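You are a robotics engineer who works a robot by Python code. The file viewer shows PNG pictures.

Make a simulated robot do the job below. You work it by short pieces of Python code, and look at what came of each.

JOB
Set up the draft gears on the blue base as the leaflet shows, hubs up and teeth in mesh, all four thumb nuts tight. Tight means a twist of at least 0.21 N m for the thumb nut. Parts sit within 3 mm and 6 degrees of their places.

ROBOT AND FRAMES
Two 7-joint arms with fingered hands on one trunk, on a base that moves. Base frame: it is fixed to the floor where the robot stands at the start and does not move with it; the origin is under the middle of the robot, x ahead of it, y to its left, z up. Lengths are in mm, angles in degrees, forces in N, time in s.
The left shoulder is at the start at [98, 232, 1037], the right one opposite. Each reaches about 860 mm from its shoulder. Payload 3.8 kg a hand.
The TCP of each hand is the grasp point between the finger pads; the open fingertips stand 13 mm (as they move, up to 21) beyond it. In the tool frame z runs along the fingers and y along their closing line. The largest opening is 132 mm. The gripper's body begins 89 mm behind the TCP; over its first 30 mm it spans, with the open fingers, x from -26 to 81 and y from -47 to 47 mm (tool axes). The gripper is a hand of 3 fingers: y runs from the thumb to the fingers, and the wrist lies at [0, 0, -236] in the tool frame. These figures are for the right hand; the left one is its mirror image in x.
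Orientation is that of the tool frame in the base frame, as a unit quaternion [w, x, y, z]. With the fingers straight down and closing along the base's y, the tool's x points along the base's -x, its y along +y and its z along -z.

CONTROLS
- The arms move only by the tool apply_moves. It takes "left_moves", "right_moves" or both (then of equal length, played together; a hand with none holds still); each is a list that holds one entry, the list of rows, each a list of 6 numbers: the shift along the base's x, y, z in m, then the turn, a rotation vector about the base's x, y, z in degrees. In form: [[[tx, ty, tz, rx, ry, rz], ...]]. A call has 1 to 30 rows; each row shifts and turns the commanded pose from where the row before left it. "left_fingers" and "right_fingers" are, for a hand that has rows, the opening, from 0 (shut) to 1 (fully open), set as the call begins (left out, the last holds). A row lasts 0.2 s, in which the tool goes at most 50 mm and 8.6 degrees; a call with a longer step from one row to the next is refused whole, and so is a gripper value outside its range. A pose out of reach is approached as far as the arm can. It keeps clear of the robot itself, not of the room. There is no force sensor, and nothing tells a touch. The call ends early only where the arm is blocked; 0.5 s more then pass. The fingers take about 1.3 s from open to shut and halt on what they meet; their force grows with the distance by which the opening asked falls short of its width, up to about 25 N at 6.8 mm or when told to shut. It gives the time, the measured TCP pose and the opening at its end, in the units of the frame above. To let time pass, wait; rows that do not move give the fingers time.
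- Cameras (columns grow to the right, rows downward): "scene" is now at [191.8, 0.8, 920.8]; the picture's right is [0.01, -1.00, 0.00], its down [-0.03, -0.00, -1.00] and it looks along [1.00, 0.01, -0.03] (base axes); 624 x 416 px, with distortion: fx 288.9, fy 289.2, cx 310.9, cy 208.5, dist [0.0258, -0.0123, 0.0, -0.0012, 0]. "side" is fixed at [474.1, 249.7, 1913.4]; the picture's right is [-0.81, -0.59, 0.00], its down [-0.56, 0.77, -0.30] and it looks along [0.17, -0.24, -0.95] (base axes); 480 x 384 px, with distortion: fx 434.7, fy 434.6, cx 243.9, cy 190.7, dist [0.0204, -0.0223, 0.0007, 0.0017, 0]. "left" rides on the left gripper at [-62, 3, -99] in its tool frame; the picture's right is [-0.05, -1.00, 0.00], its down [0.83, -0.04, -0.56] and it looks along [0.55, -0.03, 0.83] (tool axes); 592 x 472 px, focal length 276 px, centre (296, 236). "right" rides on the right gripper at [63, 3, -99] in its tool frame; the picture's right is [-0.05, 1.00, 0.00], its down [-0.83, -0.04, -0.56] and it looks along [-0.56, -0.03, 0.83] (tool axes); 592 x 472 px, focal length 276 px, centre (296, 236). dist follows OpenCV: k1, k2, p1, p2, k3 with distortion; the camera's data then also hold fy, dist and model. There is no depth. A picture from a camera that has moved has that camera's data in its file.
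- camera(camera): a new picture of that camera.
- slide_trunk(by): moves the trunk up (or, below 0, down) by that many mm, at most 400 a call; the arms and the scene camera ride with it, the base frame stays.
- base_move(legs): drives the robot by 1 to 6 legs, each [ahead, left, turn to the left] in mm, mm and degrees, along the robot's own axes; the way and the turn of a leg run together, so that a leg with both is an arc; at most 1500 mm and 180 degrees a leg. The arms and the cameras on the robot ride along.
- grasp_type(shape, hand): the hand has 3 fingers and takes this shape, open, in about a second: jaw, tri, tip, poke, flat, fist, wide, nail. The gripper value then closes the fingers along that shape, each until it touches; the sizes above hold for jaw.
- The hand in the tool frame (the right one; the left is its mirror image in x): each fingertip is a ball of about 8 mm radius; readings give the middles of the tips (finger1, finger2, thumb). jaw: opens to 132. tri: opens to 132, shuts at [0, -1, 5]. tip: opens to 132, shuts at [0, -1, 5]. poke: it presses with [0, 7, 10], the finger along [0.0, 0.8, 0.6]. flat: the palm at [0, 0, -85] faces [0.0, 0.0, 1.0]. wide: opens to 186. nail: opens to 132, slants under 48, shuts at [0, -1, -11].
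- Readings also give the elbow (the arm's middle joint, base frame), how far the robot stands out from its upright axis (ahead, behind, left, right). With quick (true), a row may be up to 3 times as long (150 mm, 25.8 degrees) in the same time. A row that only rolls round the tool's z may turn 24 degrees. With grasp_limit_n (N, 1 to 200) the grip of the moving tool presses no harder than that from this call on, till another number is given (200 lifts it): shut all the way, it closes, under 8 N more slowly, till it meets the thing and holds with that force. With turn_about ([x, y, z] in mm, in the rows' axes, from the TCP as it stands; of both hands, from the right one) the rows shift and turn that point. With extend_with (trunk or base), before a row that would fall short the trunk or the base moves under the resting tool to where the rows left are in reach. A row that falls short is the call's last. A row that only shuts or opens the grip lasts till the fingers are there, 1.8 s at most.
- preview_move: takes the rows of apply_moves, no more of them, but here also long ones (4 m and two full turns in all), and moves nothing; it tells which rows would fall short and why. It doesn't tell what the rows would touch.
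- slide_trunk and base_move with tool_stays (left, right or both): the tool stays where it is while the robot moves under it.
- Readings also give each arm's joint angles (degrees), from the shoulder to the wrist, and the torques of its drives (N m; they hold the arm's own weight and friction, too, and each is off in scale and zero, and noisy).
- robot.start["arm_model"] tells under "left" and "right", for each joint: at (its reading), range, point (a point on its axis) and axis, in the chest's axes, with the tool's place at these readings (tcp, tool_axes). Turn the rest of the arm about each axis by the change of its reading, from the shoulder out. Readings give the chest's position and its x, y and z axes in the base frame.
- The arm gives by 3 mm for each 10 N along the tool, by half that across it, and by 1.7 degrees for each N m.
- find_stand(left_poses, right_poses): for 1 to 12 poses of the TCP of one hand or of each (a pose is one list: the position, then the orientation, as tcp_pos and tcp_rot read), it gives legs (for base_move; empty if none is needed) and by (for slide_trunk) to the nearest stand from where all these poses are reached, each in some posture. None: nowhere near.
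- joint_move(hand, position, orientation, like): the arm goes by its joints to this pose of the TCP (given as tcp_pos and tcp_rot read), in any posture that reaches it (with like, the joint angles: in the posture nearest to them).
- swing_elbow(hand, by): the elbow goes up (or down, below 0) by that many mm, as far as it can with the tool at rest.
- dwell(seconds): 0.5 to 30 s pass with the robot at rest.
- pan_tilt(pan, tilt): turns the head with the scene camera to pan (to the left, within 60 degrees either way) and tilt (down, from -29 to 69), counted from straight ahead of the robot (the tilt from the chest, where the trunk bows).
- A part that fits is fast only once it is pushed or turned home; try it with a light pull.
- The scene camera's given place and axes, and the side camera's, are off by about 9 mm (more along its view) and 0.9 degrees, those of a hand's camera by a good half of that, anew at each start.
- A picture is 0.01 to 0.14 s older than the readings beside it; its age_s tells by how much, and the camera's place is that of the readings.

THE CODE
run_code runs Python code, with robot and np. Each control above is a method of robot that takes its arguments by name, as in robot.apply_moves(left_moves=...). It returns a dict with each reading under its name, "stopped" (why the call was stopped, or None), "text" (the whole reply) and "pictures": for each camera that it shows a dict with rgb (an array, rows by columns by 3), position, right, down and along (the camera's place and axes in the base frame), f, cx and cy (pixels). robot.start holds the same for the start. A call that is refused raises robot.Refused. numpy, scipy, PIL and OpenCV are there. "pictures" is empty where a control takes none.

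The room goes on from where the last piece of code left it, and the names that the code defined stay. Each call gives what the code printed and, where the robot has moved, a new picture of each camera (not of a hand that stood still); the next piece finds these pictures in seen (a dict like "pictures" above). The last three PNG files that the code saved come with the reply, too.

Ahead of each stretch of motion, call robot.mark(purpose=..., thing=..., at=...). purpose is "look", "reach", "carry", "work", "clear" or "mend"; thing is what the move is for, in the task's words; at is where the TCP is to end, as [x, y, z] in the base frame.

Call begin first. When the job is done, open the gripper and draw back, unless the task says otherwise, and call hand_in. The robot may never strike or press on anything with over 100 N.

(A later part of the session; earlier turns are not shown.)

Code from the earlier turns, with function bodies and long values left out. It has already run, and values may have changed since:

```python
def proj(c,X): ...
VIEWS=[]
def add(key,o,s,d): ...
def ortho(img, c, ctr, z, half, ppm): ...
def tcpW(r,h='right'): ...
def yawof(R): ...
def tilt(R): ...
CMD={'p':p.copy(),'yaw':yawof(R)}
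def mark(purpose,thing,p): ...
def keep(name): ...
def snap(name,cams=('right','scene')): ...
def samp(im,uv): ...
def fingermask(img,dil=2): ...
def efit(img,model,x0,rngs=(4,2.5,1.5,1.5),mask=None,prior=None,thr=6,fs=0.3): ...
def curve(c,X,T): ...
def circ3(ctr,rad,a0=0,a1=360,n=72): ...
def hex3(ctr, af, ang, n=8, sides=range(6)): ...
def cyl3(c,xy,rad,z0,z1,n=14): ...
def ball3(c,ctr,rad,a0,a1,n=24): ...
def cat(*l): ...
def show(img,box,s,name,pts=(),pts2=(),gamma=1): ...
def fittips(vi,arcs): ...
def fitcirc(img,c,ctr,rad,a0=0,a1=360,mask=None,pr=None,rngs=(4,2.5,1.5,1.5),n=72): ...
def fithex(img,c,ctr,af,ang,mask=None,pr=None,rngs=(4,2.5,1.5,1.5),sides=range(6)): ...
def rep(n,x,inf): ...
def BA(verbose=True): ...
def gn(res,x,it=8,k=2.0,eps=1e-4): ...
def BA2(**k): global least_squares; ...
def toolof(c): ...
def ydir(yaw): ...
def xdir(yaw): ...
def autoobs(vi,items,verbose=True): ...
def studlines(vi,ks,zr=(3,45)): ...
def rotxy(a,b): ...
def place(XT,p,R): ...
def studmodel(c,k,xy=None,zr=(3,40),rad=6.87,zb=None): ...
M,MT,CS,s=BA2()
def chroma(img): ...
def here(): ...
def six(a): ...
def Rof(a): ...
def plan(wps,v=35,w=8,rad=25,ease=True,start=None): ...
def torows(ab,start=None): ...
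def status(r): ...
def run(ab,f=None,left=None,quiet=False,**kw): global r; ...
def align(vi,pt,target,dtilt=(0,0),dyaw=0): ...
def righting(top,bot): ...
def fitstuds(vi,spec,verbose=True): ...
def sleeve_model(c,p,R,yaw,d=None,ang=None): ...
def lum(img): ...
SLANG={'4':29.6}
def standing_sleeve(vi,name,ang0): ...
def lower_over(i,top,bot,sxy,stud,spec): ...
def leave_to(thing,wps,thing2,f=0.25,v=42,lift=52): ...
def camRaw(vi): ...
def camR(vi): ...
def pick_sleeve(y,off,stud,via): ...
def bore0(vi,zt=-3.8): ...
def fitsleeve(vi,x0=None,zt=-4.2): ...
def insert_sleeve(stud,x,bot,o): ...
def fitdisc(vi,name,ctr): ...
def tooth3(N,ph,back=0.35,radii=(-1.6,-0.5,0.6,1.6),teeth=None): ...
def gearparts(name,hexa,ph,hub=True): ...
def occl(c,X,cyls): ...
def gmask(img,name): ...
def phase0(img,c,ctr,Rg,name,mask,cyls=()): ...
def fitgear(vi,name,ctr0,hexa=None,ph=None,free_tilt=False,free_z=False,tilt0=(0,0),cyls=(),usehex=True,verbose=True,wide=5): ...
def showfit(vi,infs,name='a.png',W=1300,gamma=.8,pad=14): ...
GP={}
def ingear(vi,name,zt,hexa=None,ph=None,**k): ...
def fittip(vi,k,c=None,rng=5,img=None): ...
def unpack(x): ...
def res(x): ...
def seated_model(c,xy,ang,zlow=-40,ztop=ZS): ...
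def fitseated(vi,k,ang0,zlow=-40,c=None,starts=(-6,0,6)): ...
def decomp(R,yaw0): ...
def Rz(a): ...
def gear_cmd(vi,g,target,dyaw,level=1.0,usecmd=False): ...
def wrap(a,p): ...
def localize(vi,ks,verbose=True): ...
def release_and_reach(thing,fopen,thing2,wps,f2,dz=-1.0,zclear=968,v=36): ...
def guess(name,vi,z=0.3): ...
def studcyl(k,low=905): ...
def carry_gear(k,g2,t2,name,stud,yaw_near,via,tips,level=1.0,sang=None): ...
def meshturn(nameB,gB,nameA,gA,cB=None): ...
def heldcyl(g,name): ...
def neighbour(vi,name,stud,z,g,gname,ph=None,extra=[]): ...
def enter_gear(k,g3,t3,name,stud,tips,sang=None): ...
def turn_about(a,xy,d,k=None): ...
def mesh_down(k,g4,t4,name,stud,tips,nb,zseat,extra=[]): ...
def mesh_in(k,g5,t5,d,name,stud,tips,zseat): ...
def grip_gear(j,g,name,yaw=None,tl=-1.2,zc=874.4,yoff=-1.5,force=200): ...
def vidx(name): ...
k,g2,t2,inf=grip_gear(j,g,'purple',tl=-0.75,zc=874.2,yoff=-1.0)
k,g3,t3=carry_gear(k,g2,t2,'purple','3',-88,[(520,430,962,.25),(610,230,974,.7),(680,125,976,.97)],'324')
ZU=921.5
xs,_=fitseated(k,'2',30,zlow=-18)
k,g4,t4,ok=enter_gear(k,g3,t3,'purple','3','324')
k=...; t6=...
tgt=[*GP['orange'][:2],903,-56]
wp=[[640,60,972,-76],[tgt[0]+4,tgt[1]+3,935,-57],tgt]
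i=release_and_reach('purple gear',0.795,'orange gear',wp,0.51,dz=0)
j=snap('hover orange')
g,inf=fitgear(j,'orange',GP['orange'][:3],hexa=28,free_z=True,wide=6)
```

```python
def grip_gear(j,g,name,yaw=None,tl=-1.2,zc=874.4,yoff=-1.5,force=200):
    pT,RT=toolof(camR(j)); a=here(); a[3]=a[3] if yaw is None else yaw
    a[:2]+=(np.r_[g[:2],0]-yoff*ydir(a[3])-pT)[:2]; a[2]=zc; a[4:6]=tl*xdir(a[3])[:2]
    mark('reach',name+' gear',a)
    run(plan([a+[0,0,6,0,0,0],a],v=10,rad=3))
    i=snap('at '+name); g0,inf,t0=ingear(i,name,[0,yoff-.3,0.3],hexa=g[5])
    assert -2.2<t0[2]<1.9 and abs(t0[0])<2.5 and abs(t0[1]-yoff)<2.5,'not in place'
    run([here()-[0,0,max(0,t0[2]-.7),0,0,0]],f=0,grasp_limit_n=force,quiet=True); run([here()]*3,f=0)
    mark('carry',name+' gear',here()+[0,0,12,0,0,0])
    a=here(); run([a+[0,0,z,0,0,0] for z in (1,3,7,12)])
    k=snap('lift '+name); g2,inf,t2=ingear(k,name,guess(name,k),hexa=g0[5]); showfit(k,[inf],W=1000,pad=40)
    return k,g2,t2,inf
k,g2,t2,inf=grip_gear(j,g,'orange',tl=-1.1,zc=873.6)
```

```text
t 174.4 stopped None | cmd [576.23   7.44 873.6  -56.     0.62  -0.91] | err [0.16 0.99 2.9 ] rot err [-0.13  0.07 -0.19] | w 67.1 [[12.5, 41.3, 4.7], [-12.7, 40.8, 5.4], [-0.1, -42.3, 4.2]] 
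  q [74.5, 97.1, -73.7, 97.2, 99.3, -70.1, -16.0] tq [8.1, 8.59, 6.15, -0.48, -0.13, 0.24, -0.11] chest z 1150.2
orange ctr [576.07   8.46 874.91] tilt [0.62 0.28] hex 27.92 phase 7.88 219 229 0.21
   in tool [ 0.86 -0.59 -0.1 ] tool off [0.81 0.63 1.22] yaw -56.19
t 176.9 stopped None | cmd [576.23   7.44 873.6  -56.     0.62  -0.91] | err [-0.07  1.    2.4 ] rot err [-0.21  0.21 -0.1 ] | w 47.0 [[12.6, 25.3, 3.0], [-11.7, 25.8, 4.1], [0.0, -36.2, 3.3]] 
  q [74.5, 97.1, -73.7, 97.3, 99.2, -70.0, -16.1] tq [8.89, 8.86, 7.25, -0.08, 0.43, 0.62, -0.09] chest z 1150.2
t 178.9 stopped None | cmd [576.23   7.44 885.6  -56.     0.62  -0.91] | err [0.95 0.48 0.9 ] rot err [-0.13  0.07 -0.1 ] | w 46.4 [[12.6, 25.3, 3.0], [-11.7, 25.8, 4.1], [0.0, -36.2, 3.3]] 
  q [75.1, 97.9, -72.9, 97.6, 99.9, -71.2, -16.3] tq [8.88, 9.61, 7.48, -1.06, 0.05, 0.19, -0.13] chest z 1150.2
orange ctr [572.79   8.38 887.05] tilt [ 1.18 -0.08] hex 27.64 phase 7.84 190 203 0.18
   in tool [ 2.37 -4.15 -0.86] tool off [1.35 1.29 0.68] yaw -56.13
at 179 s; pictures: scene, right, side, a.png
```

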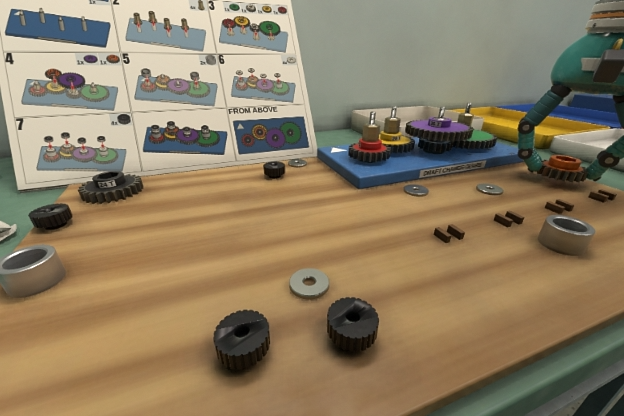

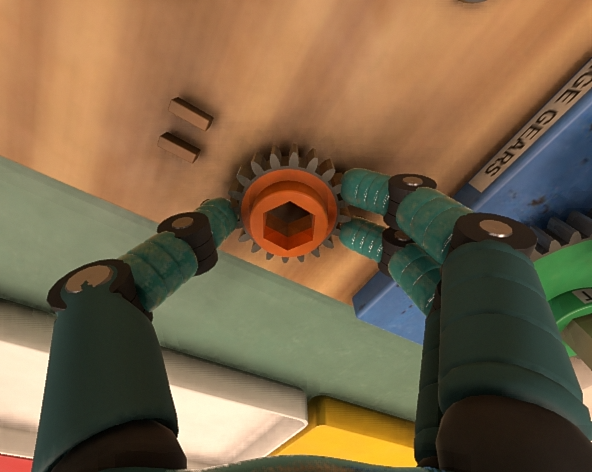

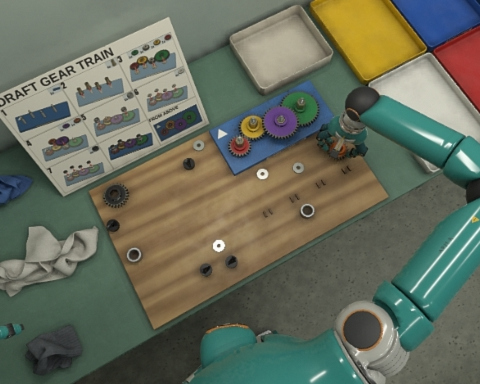

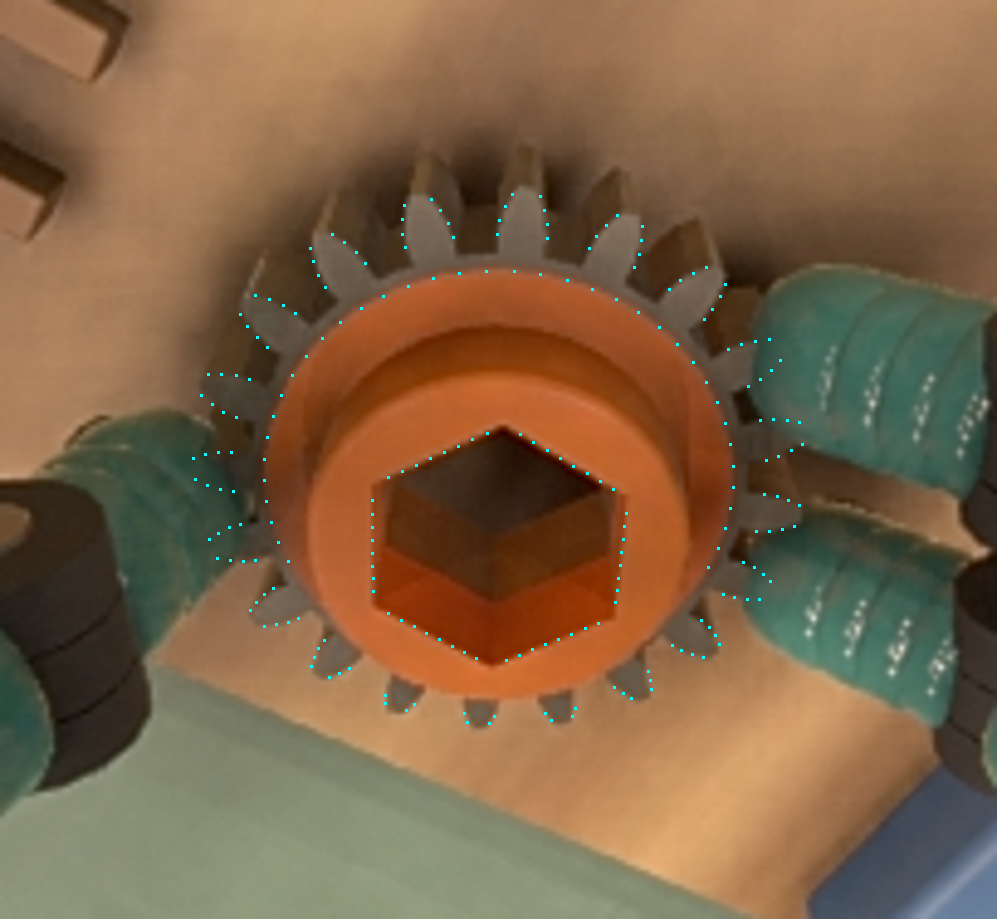

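```python
g2[3:5]-=[.55,.25]
k,g3,t3=carry_gear(k,g2,t2,'orange','2',-112,[(600,45,968,.35),(705,150,976,.95)],'2134')
```

```text
[ 729.62  166.12  946.7  -113.44   -0.49   -0.3 ]
t 182.4 stopped None | cmd [ 729.62  166.12  946.7  -113.44   -0.49   -0.3 ] | err [ 0.63 -0.46  0.8 ] rot err [-0.07 -0.11 -0.04] | w 45.9 [[12.6, 25.3, 3.0], [-11.7, 25.8, 4.1], [-0.1, -35.1, 2.4]] 
  q [95.6, 64.4, -71.2, 70.9, 93.7, -90.4, 51.4] tq [17.07, 7.2, 7.64, 0.29, 0.04, 0.18, -0.08] chest z 1147.3
  tip 2 [1.71 2.34] 3.14 40 40 True
  tip 1 [2.19 1.3 ] 2.92 40 40 True
  tip 3 [2.29 3.45] 2.95 40 40 True
  tip 4 [2.18 4.26] 3.04 40 40 True
  camera shift [-1.16 -1.44  1.66 -0.01  0.04 -0.07] true-cmd [-0.68 -1.09  2.36]
orange ctr [726.1  168.55 949.23] tilt [ 0.29 -0.06] hex 30.72 phase 4.79 190 200 0.16
   in tool [ 2.09 -4.   -0.22] tool off [-0.68 -1.09  2.36] yaw -113.44
stud - gear [1.16 1.11]
at 182 s; pictures: scene, right, side, a.png
```

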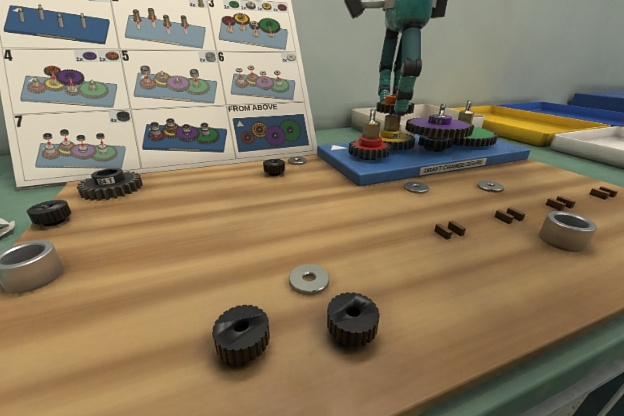

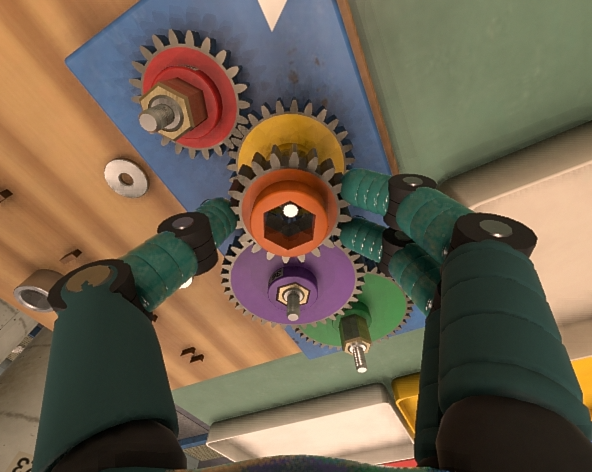

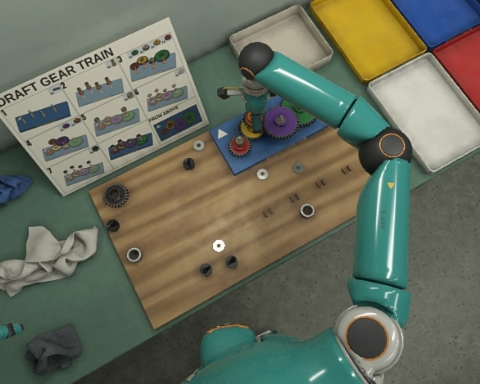

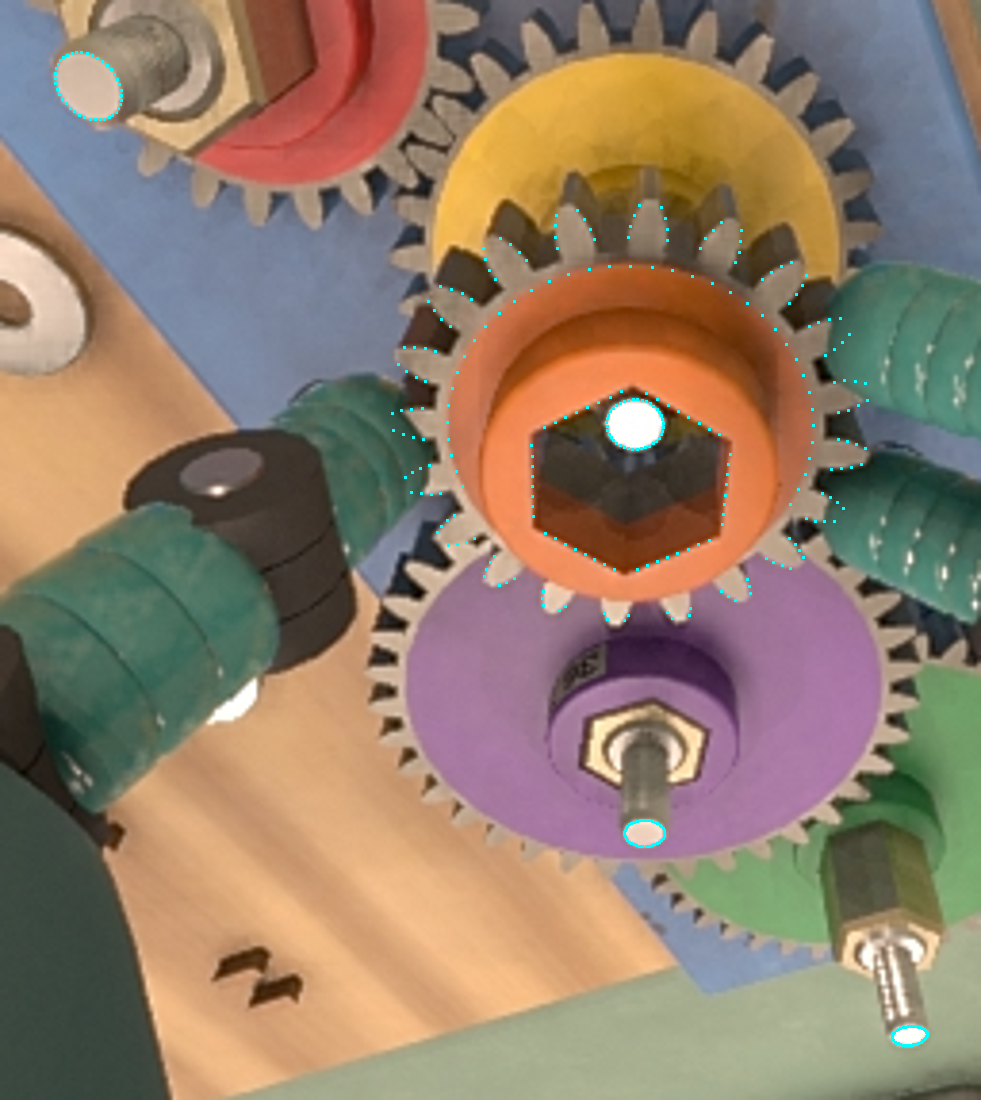

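```python
ZU=921.2
k,g4,t4,ok=enter_gear(k,g3,t3,'orange','2','2134')
ok=abs(t4[2]-t3[2])<.8 and g3[2]-g4[2]>8; print(ok,g3[2]-g4[2]); assert ok
gA,inf=neighbour(k,'purple','3',ZU,g4,'orange'); assert abs(gA[6]-4.3)<1.0
k,g5,t5,gA,d=mesh_down(k,g4,t4,'orange','2','2134',('purple','3'),ZU)
```

```text
t 183.7 stopped None | cmd [ 730.75  167.21  937.1  -113.97   -0.5    -0.3 ] | err [ 0.02 -0.3   1.3 ] rot err [ 0.18 -0.19  0.13] | w 45.9 [[12.6, 25.3, 3.0], [-11.7, 25.8, 4.1], [-0.1, -35.1, 2.4]] 
  q [94.7, 63.9, -71.3, 70.6, 93.2, -89.4, 51.8] tq [16.63, 7.67, 7.39, -0.14, -0.03, 0.05, -0.16] chest z 1147.4
  tip 2 [0.74 1.58] 3.14 40 40 True
  tip 1 [0.71 1.56] 2.97 40 40 True
  tip 3 [0.84 1.7 ] 2.98 40 40 True
  tip 4 [0.84 1.53] 3.01 40 40 True
  camera shift [-0.68 -1.58  0.01 -0.01  0.01 -0.03] true-cmd [-1.1  -1.68  0.44]
orange ctr [726.85 169.1  937.7 ] tilt [0.32 0.04] hex 30.14 phase 4.28 187 192 0.16
   in tool [ 2.12 -4.01 -0.2 ] tool off [-1.1  -1.68  0.44] yaw -113.96
entered True
True 11.531675107027695
purple ctr [696.61 106.62 921.2 ] tilt [ 0. -0.] hex 0.00 phase 4.23 298 304 0.15
purple ctr [696.61 106.62 921.2 ] tilt [ 0. -0.] hex 0.00 phase 4.23 298 304 0.15
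turn -3.20797523646429
t 184.5 stopped None | cmd [ 730.54  167.06  935.6  -117.18   -0.51   -0.27] | err [0.   0.08 0.8 ] rot err [ 0.02 -0.21  0.29] | w 46.1 [[11.8, 26.1, 5.2], [-11.7, 25.8, 4.1], [-0.1, -35.1, 2.4]] 
  q [94.5, 64.0, -71.2, 71.0, 93.1, -89.2, 55.1] tq [15.69, 7.02, 7.26, 0.69, 0.45, -0.25, -0.11] chest z 1147.4
orange ctr [726.93 169.24 936.25] tilt [ 0.28 -0.11] hex 26.93 phase 1.88 147 152 0.16
   in tool [ 2.16 -3.86 -0.07] tool off [-1.13 -1.47  0.63] yaw -116.5
purple ctr [696.5  106.63 921.2 ] tilt [ 0. -0.] hex 0.00 phase 4.10 300 309 0.15
left to turn -0.8406359308630726 = -0.36679662010320085 mm
at 184 s; pictures: scene, right, side, a.png
```

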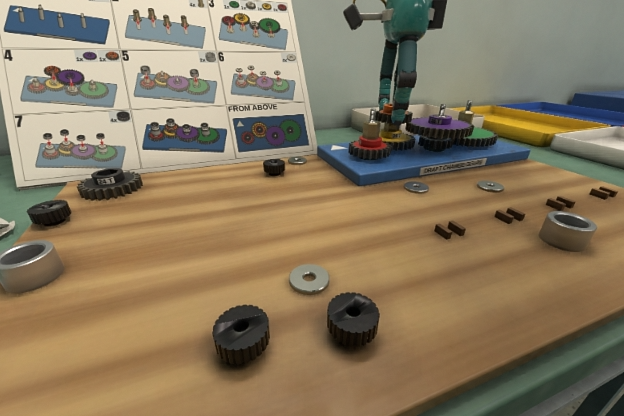

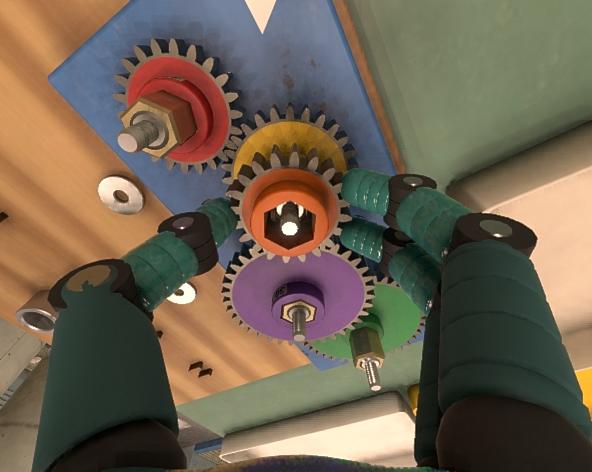

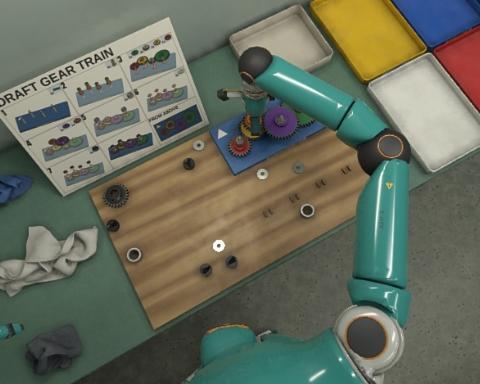

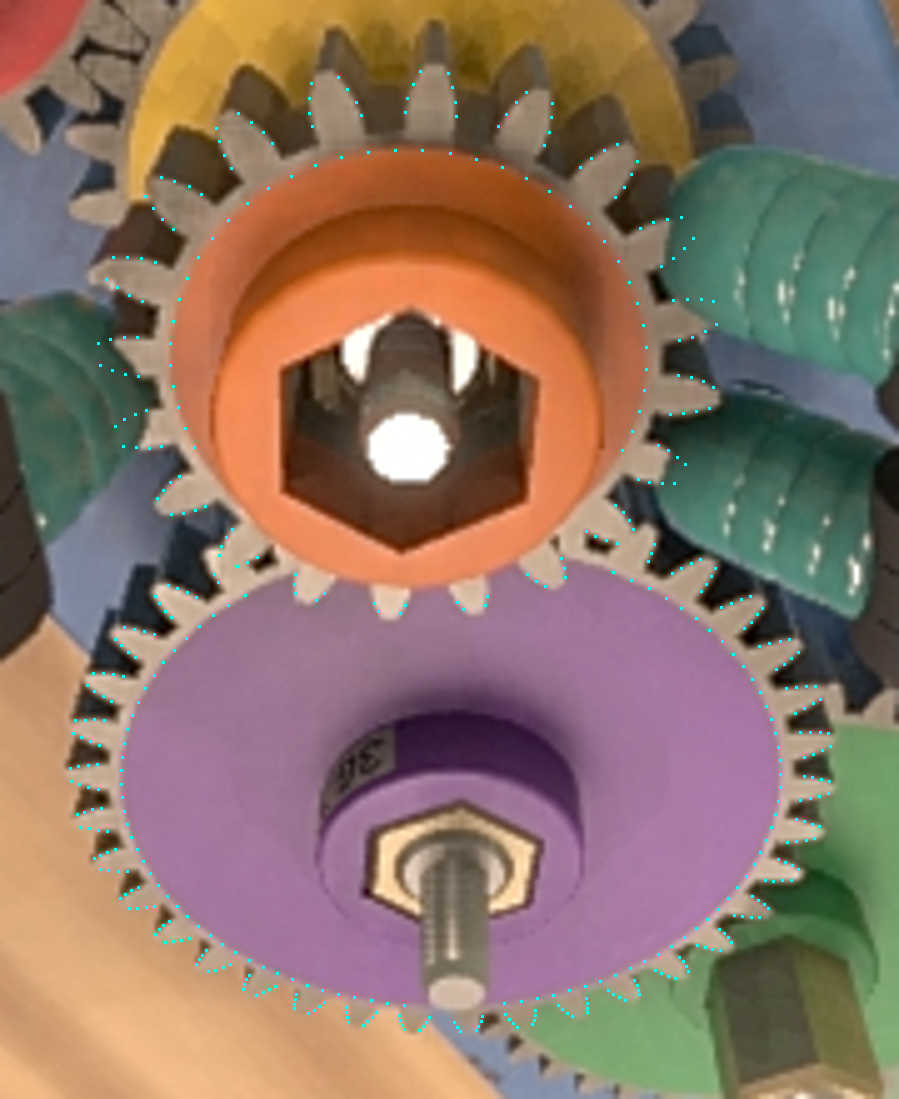

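```python
def mesh_in(k,g5,t5,d,name,stud,tips,zseat):
    assert abs(d)<2.5
    a=turn_about(here(),g5[:2],d); a[2]-=.5; z0=g5[2]-.5; a[:2]+=(M['s'+stud+'t'][:2]-g5[:2])*.8
    run(np.vstack([a,plan([a-[0,0,6,0,0,0]],v=2,ease=False,start=a)]))
    k=snap(name+' in teeth'); localize(k,tips,False); g6,inf,t6=ingear(k,name,t5,hexa=g5[5]+d,ph=g5[6]+d,cyls=studcyl(stud,g5[2]-2),usehex=False)
    ok=abs(t6[2]-t5[2])<.7 and np.abs(g6[3:5]-g5[3:5]).max()<1.2 and abs(g6[2]-(z0-6))<1.3; print('meshing',ok)
    if ok:
        run(plan([here()+[0,0,zseat-g6[2],0,0,0]],v=4,ease=False))
        k=snap(name+' down'); localize(k,tips,False); g6,inf,t6=ingear(k,name,t6,hexa=g6[5],ph=g6[6],cyls=studcyl(stud,zseat+8),usehex=False)
    showfit(k,[inf],pad=50); return k,g6,t6,ok
mark('carry','orange gear',here()-[0,0,15,0,0,0])
k,g6,t6,ok=mesh_in(k,g5,t5,d,'orange','2','2134',ZU)
```

```text
t 185.6 stopped None | cmd [ 730.75  167.37  929.1  -118.02   -0.52   -0.26] | err [ 0.18 -1.04  1.  ] rot err [ 0.02 -0.21  0.3 ] | w 46.1 [[12.5, 25.0, 4.3], [-11.7, 25.8, 4.1], [-0.1, -35.1, 2.4]] 
  q [93.9, 63.8, -71.2, 70.9, 92.8, -88.6, 56.0] tq [15.56, 6.12, 7.24, 0.0, 0.2, 0.19, -0.1] chest z 1147.4
orange ctr [726.81 169.25 929.93] tilt [-0.21  0.04] hex 26.09 phase 0.55 142 152 0.16
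   in tool [ 2.19 -3.75 -0.14] tool off [-1.65 -1.8   0.74] yaw -117.88
meshing True
t 186.5 stopped None | cmd [ 730.75  167.37  920.37 -118.02   -0.52   -0.26] | err [0.38 0.16 0.83] rot err [ 0.1  -0.13  0.26] | w 46.1 [[12.3, 25.4, 3.3], [-11.7, 25.8, 4.1], [-0.1, -35.1, 2.4]] 
  q [93.0, 63.0, -72.3, 70.1, 92.9, -87.2, 55.6] tq [16.5, 7.47, 6.91, 0.27, -0.14, 0.28, -0.12] chest z 1149.1
orange ctr [727.99 169.97 921.16] tilt [0.02 0.56] hex 26.09 phase 0.53 143 145 0.14
   in tool [ 2.18 -3.88 -0.46] tool off [-0.35 -1.14  0.35] yaw -117.89
at 187 s; pictures: scene, right, side, a.png
```

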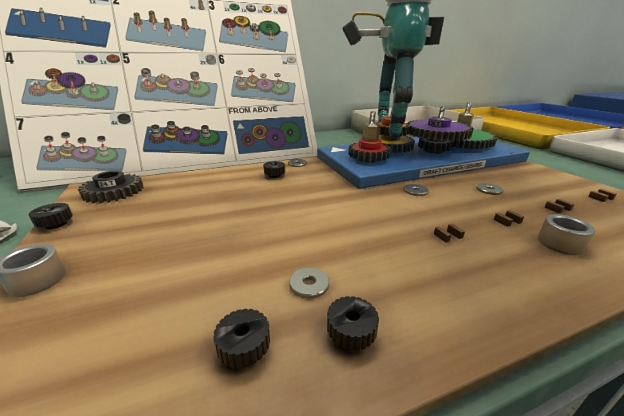

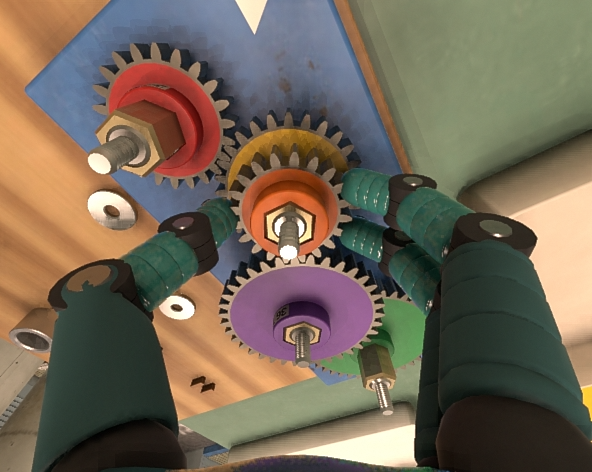

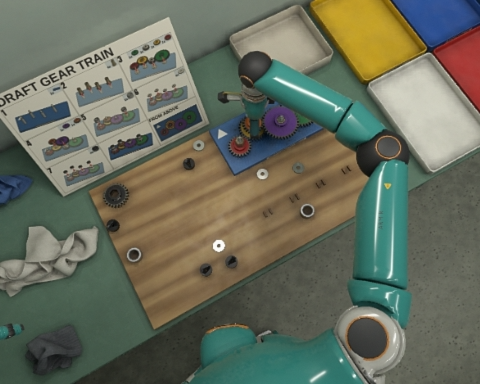

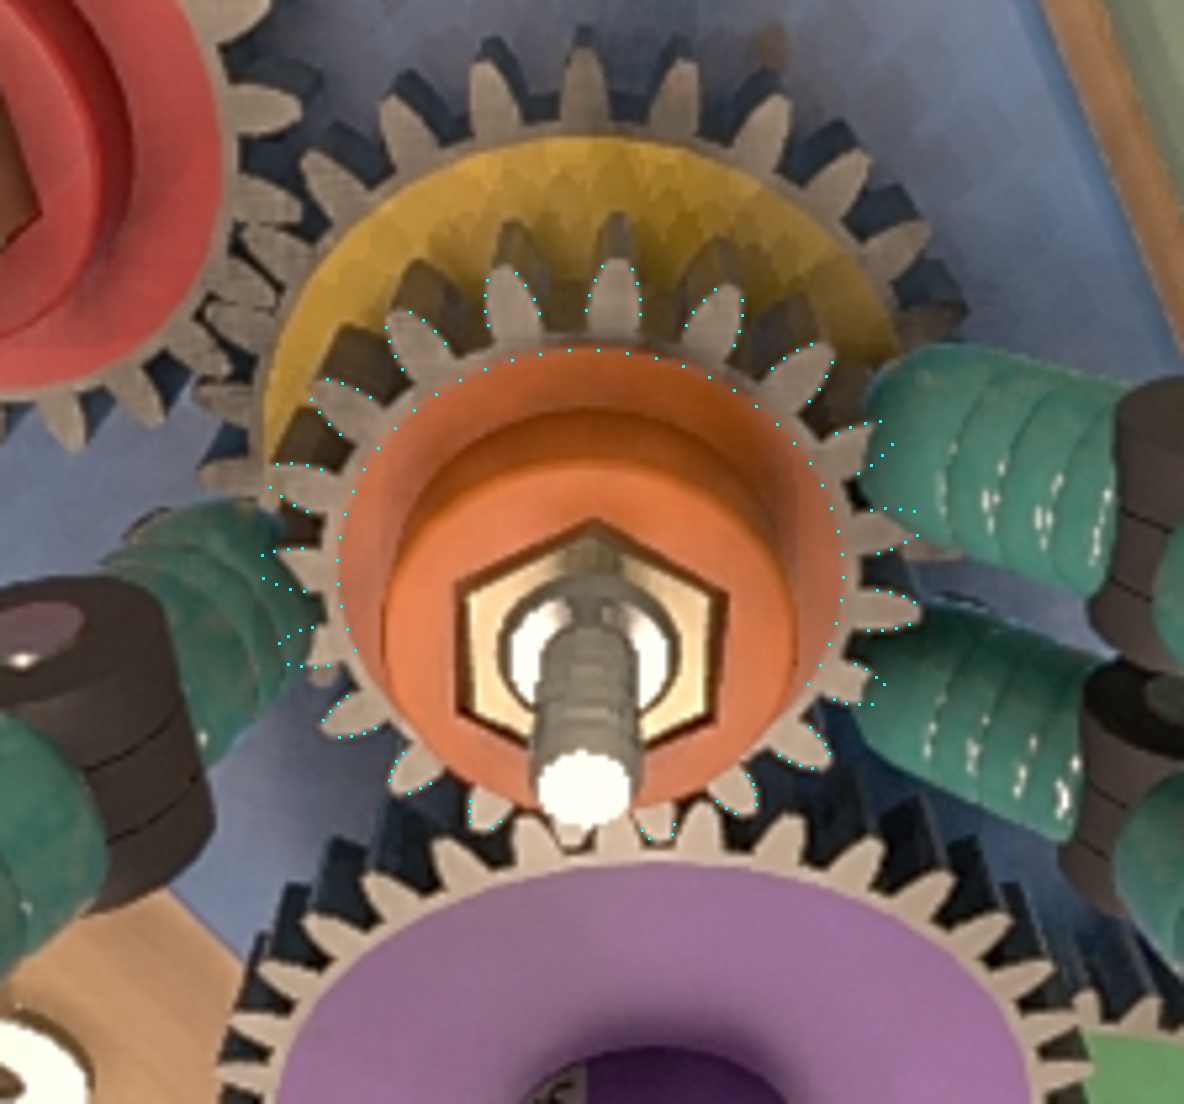

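```python
tgt=[472.3,158.6,908,-70]
wp=[[600,165,972,-95],[tgt[0]+8,tgt[1],935,-71],tgt]
i=release_and_reach('orange gear',0.51,'spacer',wp,0.36,dz=0)
localize(i,'1234',False); gO,inf,_=ingear(i,'orange',t6,hexa=26,ph=.5,cyls=studcyl('2',929),usehex=False)
j=snap('hover spA')
img=VIEWS[j][1]['right']['rgb']; c=camR(j); ov=[]
x,inf=fitcirc(lum(img),c,[472.3,158.6,884.8],16.5,mask=gmask(img,'')); rep('outer',x,inf)
x2,inf=fitcirc(lum(img),c,[x[0],x[1],884.8],12.5,mask=gmask(img,''),rngs=(2,1.5,1)); rep('inner',x2,inf)
a=CMD['yaw']+180; y,inf=efit(lum(img),lambda y:curve(c,*circ3([x[0],x[1],y[0]],17,a-70,a+70,30)),[863.5],rngs=(3,2,1.5),thr=3); rep('bottom',y,inf)
u=proj(c,[x[0],x[1],880])[0]; show(img,(u[0]-60,u[1]-55,u[0]+60,u[1]+50),9,'a.png',ov,gamma=.8)
```

```text
t 191.0 stopped None | cmd [472.3 158.6 908.  -70.    0.    0. ] | err [-1.02  0.35  1.6 ] rot err [-0.06  0.15  0.36] | w 46.5 [[11.5, 31.7, 4.6], [-12.4, 31.6, 6.1], [0.1, -33.1, 4.2]] 
  q [77.8, 101.4, -68.1, 134.7, 93.7, -74.5, 33.4] tq [6.8, 6.59, 6.13, -0.2, 0.1, 0.02, -0.11] chest z 1148.3
orange ctr [728.11 169.96 921.09] tilt [-0.18  0.47] hex 26.00 phase 0.37 169 170 0.16
   in tool [ 2.21 -4.04 -0.3 ] tool off [-0.11 -1.25  0.44] yaw -117.91
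outer [471.81 159.57  16.38] n 66 / 72 med 0.11
inner [471.79 159.44  12.88] n 63 / 72 med 0.11
bottom [863.46] n 28 / 29 med 0.18
at 191 s; pictures: scene, right, side, a.png
```

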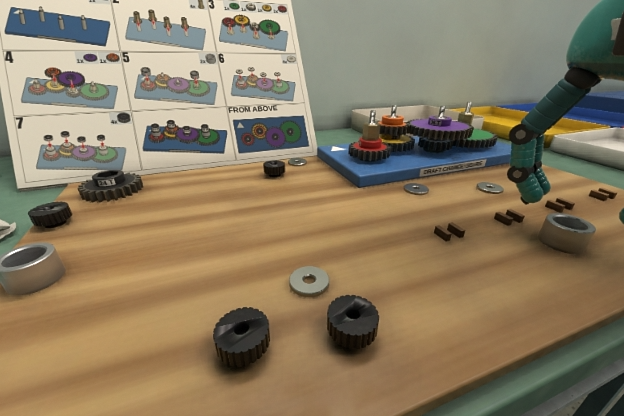

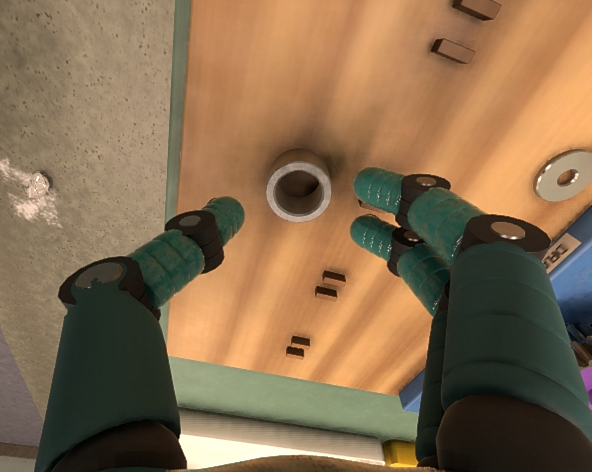

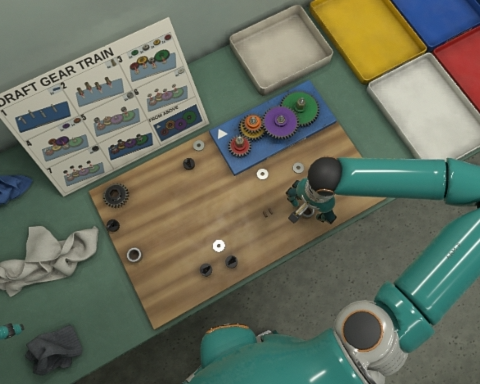

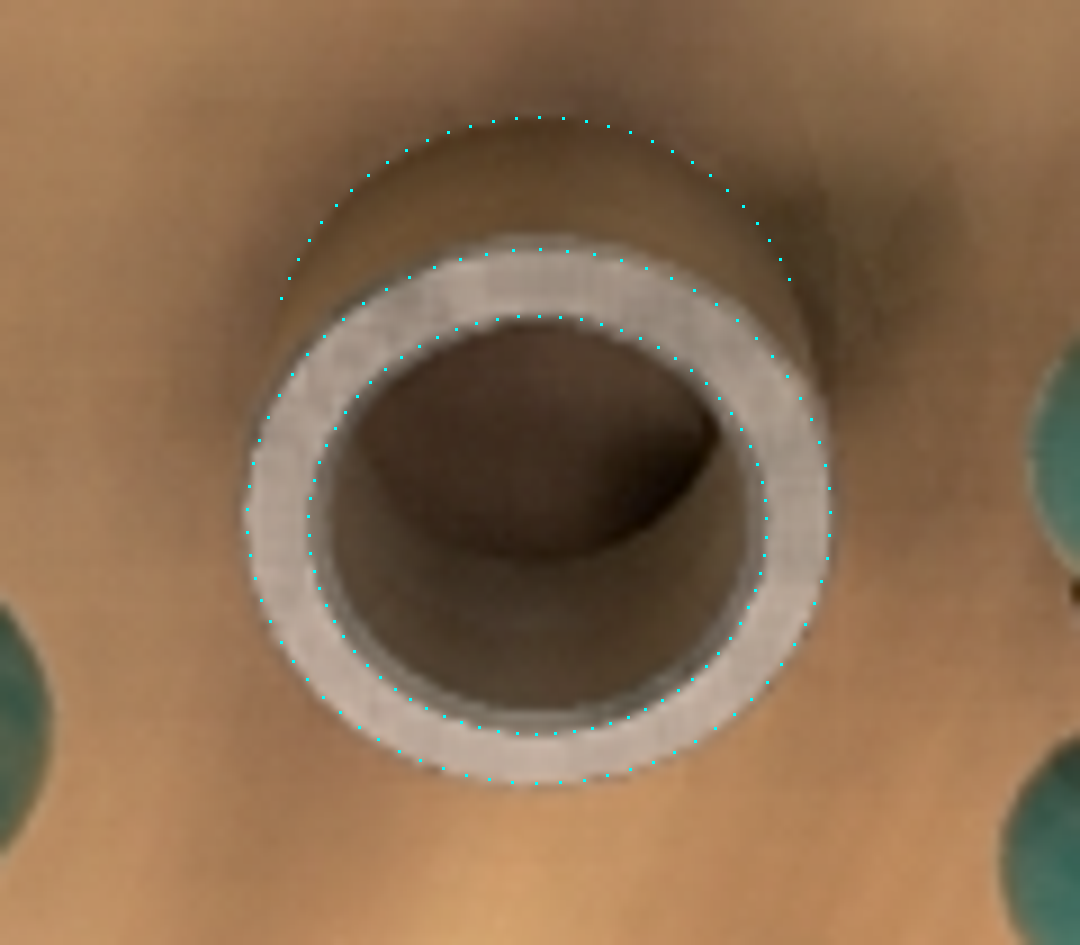

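```python
import inspect
print(here(), CMD)
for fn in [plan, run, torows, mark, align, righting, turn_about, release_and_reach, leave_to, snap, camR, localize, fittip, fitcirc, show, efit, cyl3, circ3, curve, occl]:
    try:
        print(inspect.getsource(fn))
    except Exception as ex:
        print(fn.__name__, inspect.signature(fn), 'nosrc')
i=snap('ctx',['right','scene','side'])
from PIL import Image
Image.fromarray(VIEWS[i][1]['right']['rgb']).resize((1184,944),Image.LANCZOS).save('a.png')
Image.fromarray(VIEWS[i][1]['scene']['rgb']).resize((1248,832),Image.LANCZOS).save('b.png')
Image.fromarray(VIEWS[i][1]['side']['rgb']).resize((1200,960),Image.LANCZOS).save('c.png')
print(M)
```

```text
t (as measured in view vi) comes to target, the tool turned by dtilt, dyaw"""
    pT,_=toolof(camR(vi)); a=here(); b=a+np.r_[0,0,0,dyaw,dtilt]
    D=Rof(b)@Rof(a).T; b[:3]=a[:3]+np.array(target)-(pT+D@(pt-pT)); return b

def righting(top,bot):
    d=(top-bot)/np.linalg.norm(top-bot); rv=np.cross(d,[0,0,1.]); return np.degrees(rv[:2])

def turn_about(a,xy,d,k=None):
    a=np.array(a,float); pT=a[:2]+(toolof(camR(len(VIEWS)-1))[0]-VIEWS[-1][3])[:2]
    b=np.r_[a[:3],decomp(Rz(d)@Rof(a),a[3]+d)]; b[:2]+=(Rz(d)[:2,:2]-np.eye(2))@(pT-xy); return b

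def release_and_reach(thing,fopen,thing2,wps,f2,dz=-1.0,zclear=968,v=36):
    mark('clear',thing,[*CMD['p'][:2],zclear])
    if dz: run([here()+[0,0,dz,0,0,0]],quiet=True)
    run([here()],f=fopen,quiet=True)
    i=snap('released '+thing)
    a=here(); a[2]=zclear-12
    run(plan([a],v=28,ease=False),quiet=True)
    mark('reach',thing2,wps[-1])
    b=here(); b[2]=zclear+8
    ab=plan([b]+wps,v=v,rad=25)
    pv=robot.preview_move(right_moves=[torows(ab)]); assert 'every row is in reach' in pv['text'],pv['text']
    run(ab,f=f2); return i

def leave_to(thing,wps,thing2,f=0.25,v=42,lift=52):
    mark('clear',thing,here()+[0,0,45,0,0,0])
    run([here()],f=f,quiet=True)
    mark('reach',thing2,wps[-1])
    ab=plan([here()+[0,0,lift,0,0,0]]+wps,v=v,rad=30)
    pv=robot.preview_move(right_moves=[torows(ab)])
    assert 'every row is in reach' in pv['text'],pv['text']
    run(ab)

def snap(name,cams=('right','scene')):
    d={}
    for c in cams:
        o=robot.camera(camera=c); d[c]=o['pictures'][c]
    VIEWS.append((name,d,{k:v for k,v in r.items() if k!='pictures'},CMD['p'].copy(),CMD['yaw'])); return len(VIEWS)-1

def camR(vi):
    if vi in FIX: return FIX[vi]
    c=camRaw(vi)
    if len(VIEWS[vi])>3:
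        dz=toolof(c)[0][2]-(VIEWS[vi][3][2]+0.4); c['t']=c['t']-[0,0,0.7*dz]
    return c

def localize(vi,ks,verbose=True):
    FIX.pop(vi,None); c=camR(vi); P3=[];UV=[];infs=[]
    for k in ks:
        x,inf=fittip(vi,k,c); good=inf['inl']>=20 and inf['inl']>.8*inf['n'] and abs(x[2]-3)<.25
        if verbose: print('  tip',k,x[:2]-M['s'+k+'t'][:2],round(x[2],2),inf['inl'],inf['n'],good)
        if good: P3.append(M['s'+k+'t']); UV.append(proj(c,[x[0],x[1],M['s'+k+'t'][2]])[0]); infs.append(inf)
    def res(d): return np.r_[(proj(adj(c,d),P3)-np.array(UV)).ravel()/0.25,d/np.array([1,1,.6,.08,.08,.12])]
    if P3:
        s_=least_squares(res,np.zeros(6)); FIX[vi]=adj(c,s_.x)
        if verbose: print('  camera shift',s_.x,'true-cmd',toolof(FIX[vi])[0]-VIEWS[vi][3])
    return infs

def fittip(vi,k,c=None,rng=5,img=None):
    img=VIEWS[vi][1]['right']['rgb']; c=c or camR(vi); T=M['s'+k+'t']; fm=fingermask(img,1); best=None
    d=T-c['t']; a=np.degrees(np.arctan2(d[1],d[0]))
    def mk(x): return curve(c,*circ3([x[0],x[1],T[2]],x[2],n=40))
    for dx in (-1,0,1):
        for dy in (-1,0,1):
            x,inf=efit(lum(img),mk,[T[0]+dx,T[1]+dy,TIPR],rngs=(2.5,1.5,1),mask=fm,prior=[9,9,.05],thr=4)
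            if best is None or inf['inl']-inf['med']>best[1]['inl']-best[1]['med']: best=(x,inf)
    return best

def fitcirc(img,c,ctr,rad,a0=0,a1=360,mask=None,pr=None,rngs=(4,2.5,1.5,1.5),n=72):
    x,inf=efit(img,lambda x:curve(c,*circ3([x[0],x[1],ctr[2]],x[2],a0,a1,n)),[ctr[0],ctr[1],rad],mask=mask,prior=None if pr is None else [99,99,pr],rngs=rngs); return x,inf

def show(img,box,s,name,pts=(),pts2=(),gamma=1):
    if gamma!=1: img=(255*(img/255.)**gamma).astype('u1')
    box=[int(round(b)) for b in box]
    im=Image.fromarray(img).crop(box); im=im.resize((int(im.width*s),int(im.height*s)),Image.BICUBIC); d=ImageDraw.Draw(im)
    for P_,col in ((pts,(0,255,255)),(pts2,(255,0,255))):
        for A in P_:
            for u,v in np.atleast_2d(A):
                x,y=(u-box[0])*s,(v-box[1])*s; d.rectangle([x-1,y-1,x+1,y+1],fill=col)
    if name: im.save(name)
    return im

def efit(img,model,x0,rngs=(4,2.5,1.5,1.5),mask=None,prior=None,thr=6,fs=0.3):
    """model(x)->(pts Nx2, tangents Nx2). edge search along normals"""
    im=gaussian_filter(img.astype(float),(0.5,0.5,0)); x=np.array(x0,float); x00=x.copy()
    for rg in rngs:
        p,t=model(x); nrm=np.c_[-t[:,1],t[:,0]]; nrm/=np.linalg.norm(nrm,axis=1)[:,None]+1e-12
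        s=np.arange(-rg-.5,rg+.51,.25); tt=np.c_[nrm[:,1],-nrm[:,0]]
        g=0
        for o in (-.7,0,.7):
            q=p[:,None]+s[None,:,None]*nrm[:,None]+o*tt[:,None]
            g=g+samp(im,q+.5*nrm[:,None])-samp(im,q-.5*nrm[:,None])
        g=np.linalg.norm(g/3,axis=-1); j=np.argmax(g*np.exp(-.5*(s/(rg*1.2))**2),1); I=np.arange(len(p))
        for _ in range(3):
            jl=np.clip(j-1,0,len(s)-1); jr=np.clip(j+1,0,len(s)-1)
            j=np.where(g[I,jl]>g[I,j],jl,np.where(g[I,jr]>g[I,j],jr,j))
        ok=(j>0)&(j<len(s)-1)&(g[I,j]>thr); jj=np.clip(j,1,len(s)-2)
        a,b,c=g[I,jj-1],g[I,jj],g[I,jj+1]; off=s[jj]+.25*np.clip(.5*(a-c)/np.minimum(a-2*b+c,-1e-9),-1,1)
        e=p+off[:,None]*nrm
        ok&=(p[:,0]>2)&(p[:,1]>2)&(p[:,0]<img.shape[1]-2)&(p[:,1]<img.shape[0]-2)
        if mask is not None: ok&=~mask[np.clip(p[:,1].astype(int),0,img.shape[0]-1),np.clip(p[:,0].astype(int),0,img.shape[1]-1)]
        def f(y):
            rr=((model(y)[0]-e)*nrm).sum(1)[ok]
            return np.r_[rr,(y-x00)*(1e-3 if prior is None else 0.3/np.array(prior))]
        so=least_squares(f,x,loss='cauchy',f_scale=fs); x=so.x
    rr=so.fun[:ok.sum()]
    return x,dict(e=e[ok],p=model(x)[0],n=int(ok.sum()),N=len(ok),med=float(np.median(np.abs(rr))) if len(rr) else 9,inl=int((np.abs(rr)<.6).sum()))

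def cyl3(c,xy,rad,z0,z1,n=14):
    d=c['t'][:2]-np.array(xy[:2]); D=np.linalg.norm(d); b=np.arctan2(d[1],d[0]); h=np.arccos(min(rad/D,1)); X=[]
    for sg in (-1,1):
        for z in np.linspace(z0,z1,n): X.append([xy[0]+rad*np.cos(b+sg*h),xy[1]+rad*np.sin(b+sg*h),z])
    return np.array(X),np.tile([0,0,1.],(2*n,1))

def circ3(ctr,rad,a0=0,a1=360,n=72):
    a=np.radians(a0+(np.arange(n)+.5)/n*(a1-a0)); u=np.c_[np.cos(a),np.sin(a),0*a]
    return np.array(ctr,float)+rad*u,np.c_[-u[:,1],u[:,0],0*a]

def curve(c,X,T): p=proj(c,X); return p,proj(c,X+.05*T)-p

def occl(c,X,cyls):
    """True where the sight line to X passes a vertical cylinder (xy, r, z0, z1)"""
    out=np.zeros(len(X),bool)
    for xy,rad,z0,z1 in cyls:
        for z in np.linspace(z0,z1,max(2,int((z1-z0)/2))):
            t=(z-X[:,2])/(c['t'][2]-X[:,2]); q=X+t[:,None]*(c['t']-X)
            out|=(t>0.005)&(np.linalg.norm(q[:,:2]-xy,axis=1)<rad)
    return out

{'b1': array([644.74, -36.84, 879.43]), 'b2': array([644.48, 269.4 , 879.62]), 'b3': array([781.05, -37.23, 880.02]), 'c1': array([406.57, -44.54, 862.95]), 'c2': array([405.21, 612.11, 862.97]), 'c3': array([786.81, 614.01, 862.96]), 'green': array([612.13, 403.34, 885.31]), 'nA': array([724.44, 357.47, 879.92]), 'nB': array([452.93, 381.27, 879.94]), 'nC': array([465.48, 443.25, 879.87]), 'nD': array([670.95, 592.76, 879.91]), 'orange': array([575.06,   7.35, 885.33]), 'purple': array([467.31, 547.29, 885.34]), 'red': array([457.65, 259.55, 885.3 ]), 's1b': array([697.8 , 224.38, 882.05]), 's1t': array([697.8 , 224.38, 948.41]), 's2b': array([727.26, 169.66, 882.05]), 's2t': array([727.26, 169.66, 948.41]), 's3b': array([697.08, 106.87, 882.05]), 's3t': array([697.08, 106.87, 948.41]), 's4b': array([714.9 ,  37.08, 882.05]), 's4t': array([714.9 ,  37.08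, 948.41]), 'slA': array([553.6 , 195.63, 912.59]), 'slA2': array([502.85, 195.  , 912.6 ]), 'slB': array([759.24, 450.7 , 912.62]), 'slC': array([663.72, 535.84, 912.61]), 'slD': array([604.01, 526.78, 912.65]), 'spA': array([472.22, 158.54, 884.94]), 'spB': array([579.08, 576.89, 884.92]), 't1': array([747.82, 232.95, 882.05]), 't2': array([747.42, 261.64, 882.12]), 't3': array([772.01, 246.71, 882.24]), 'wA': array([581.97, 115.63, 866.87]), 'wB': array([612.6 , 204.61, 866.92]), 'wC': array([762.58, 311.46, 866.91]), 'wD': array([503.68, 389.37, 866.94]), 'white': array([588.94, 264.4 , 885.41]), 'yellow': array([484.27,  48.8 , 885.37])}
at 191 s; pictures: a.png, b.png, c.png
```

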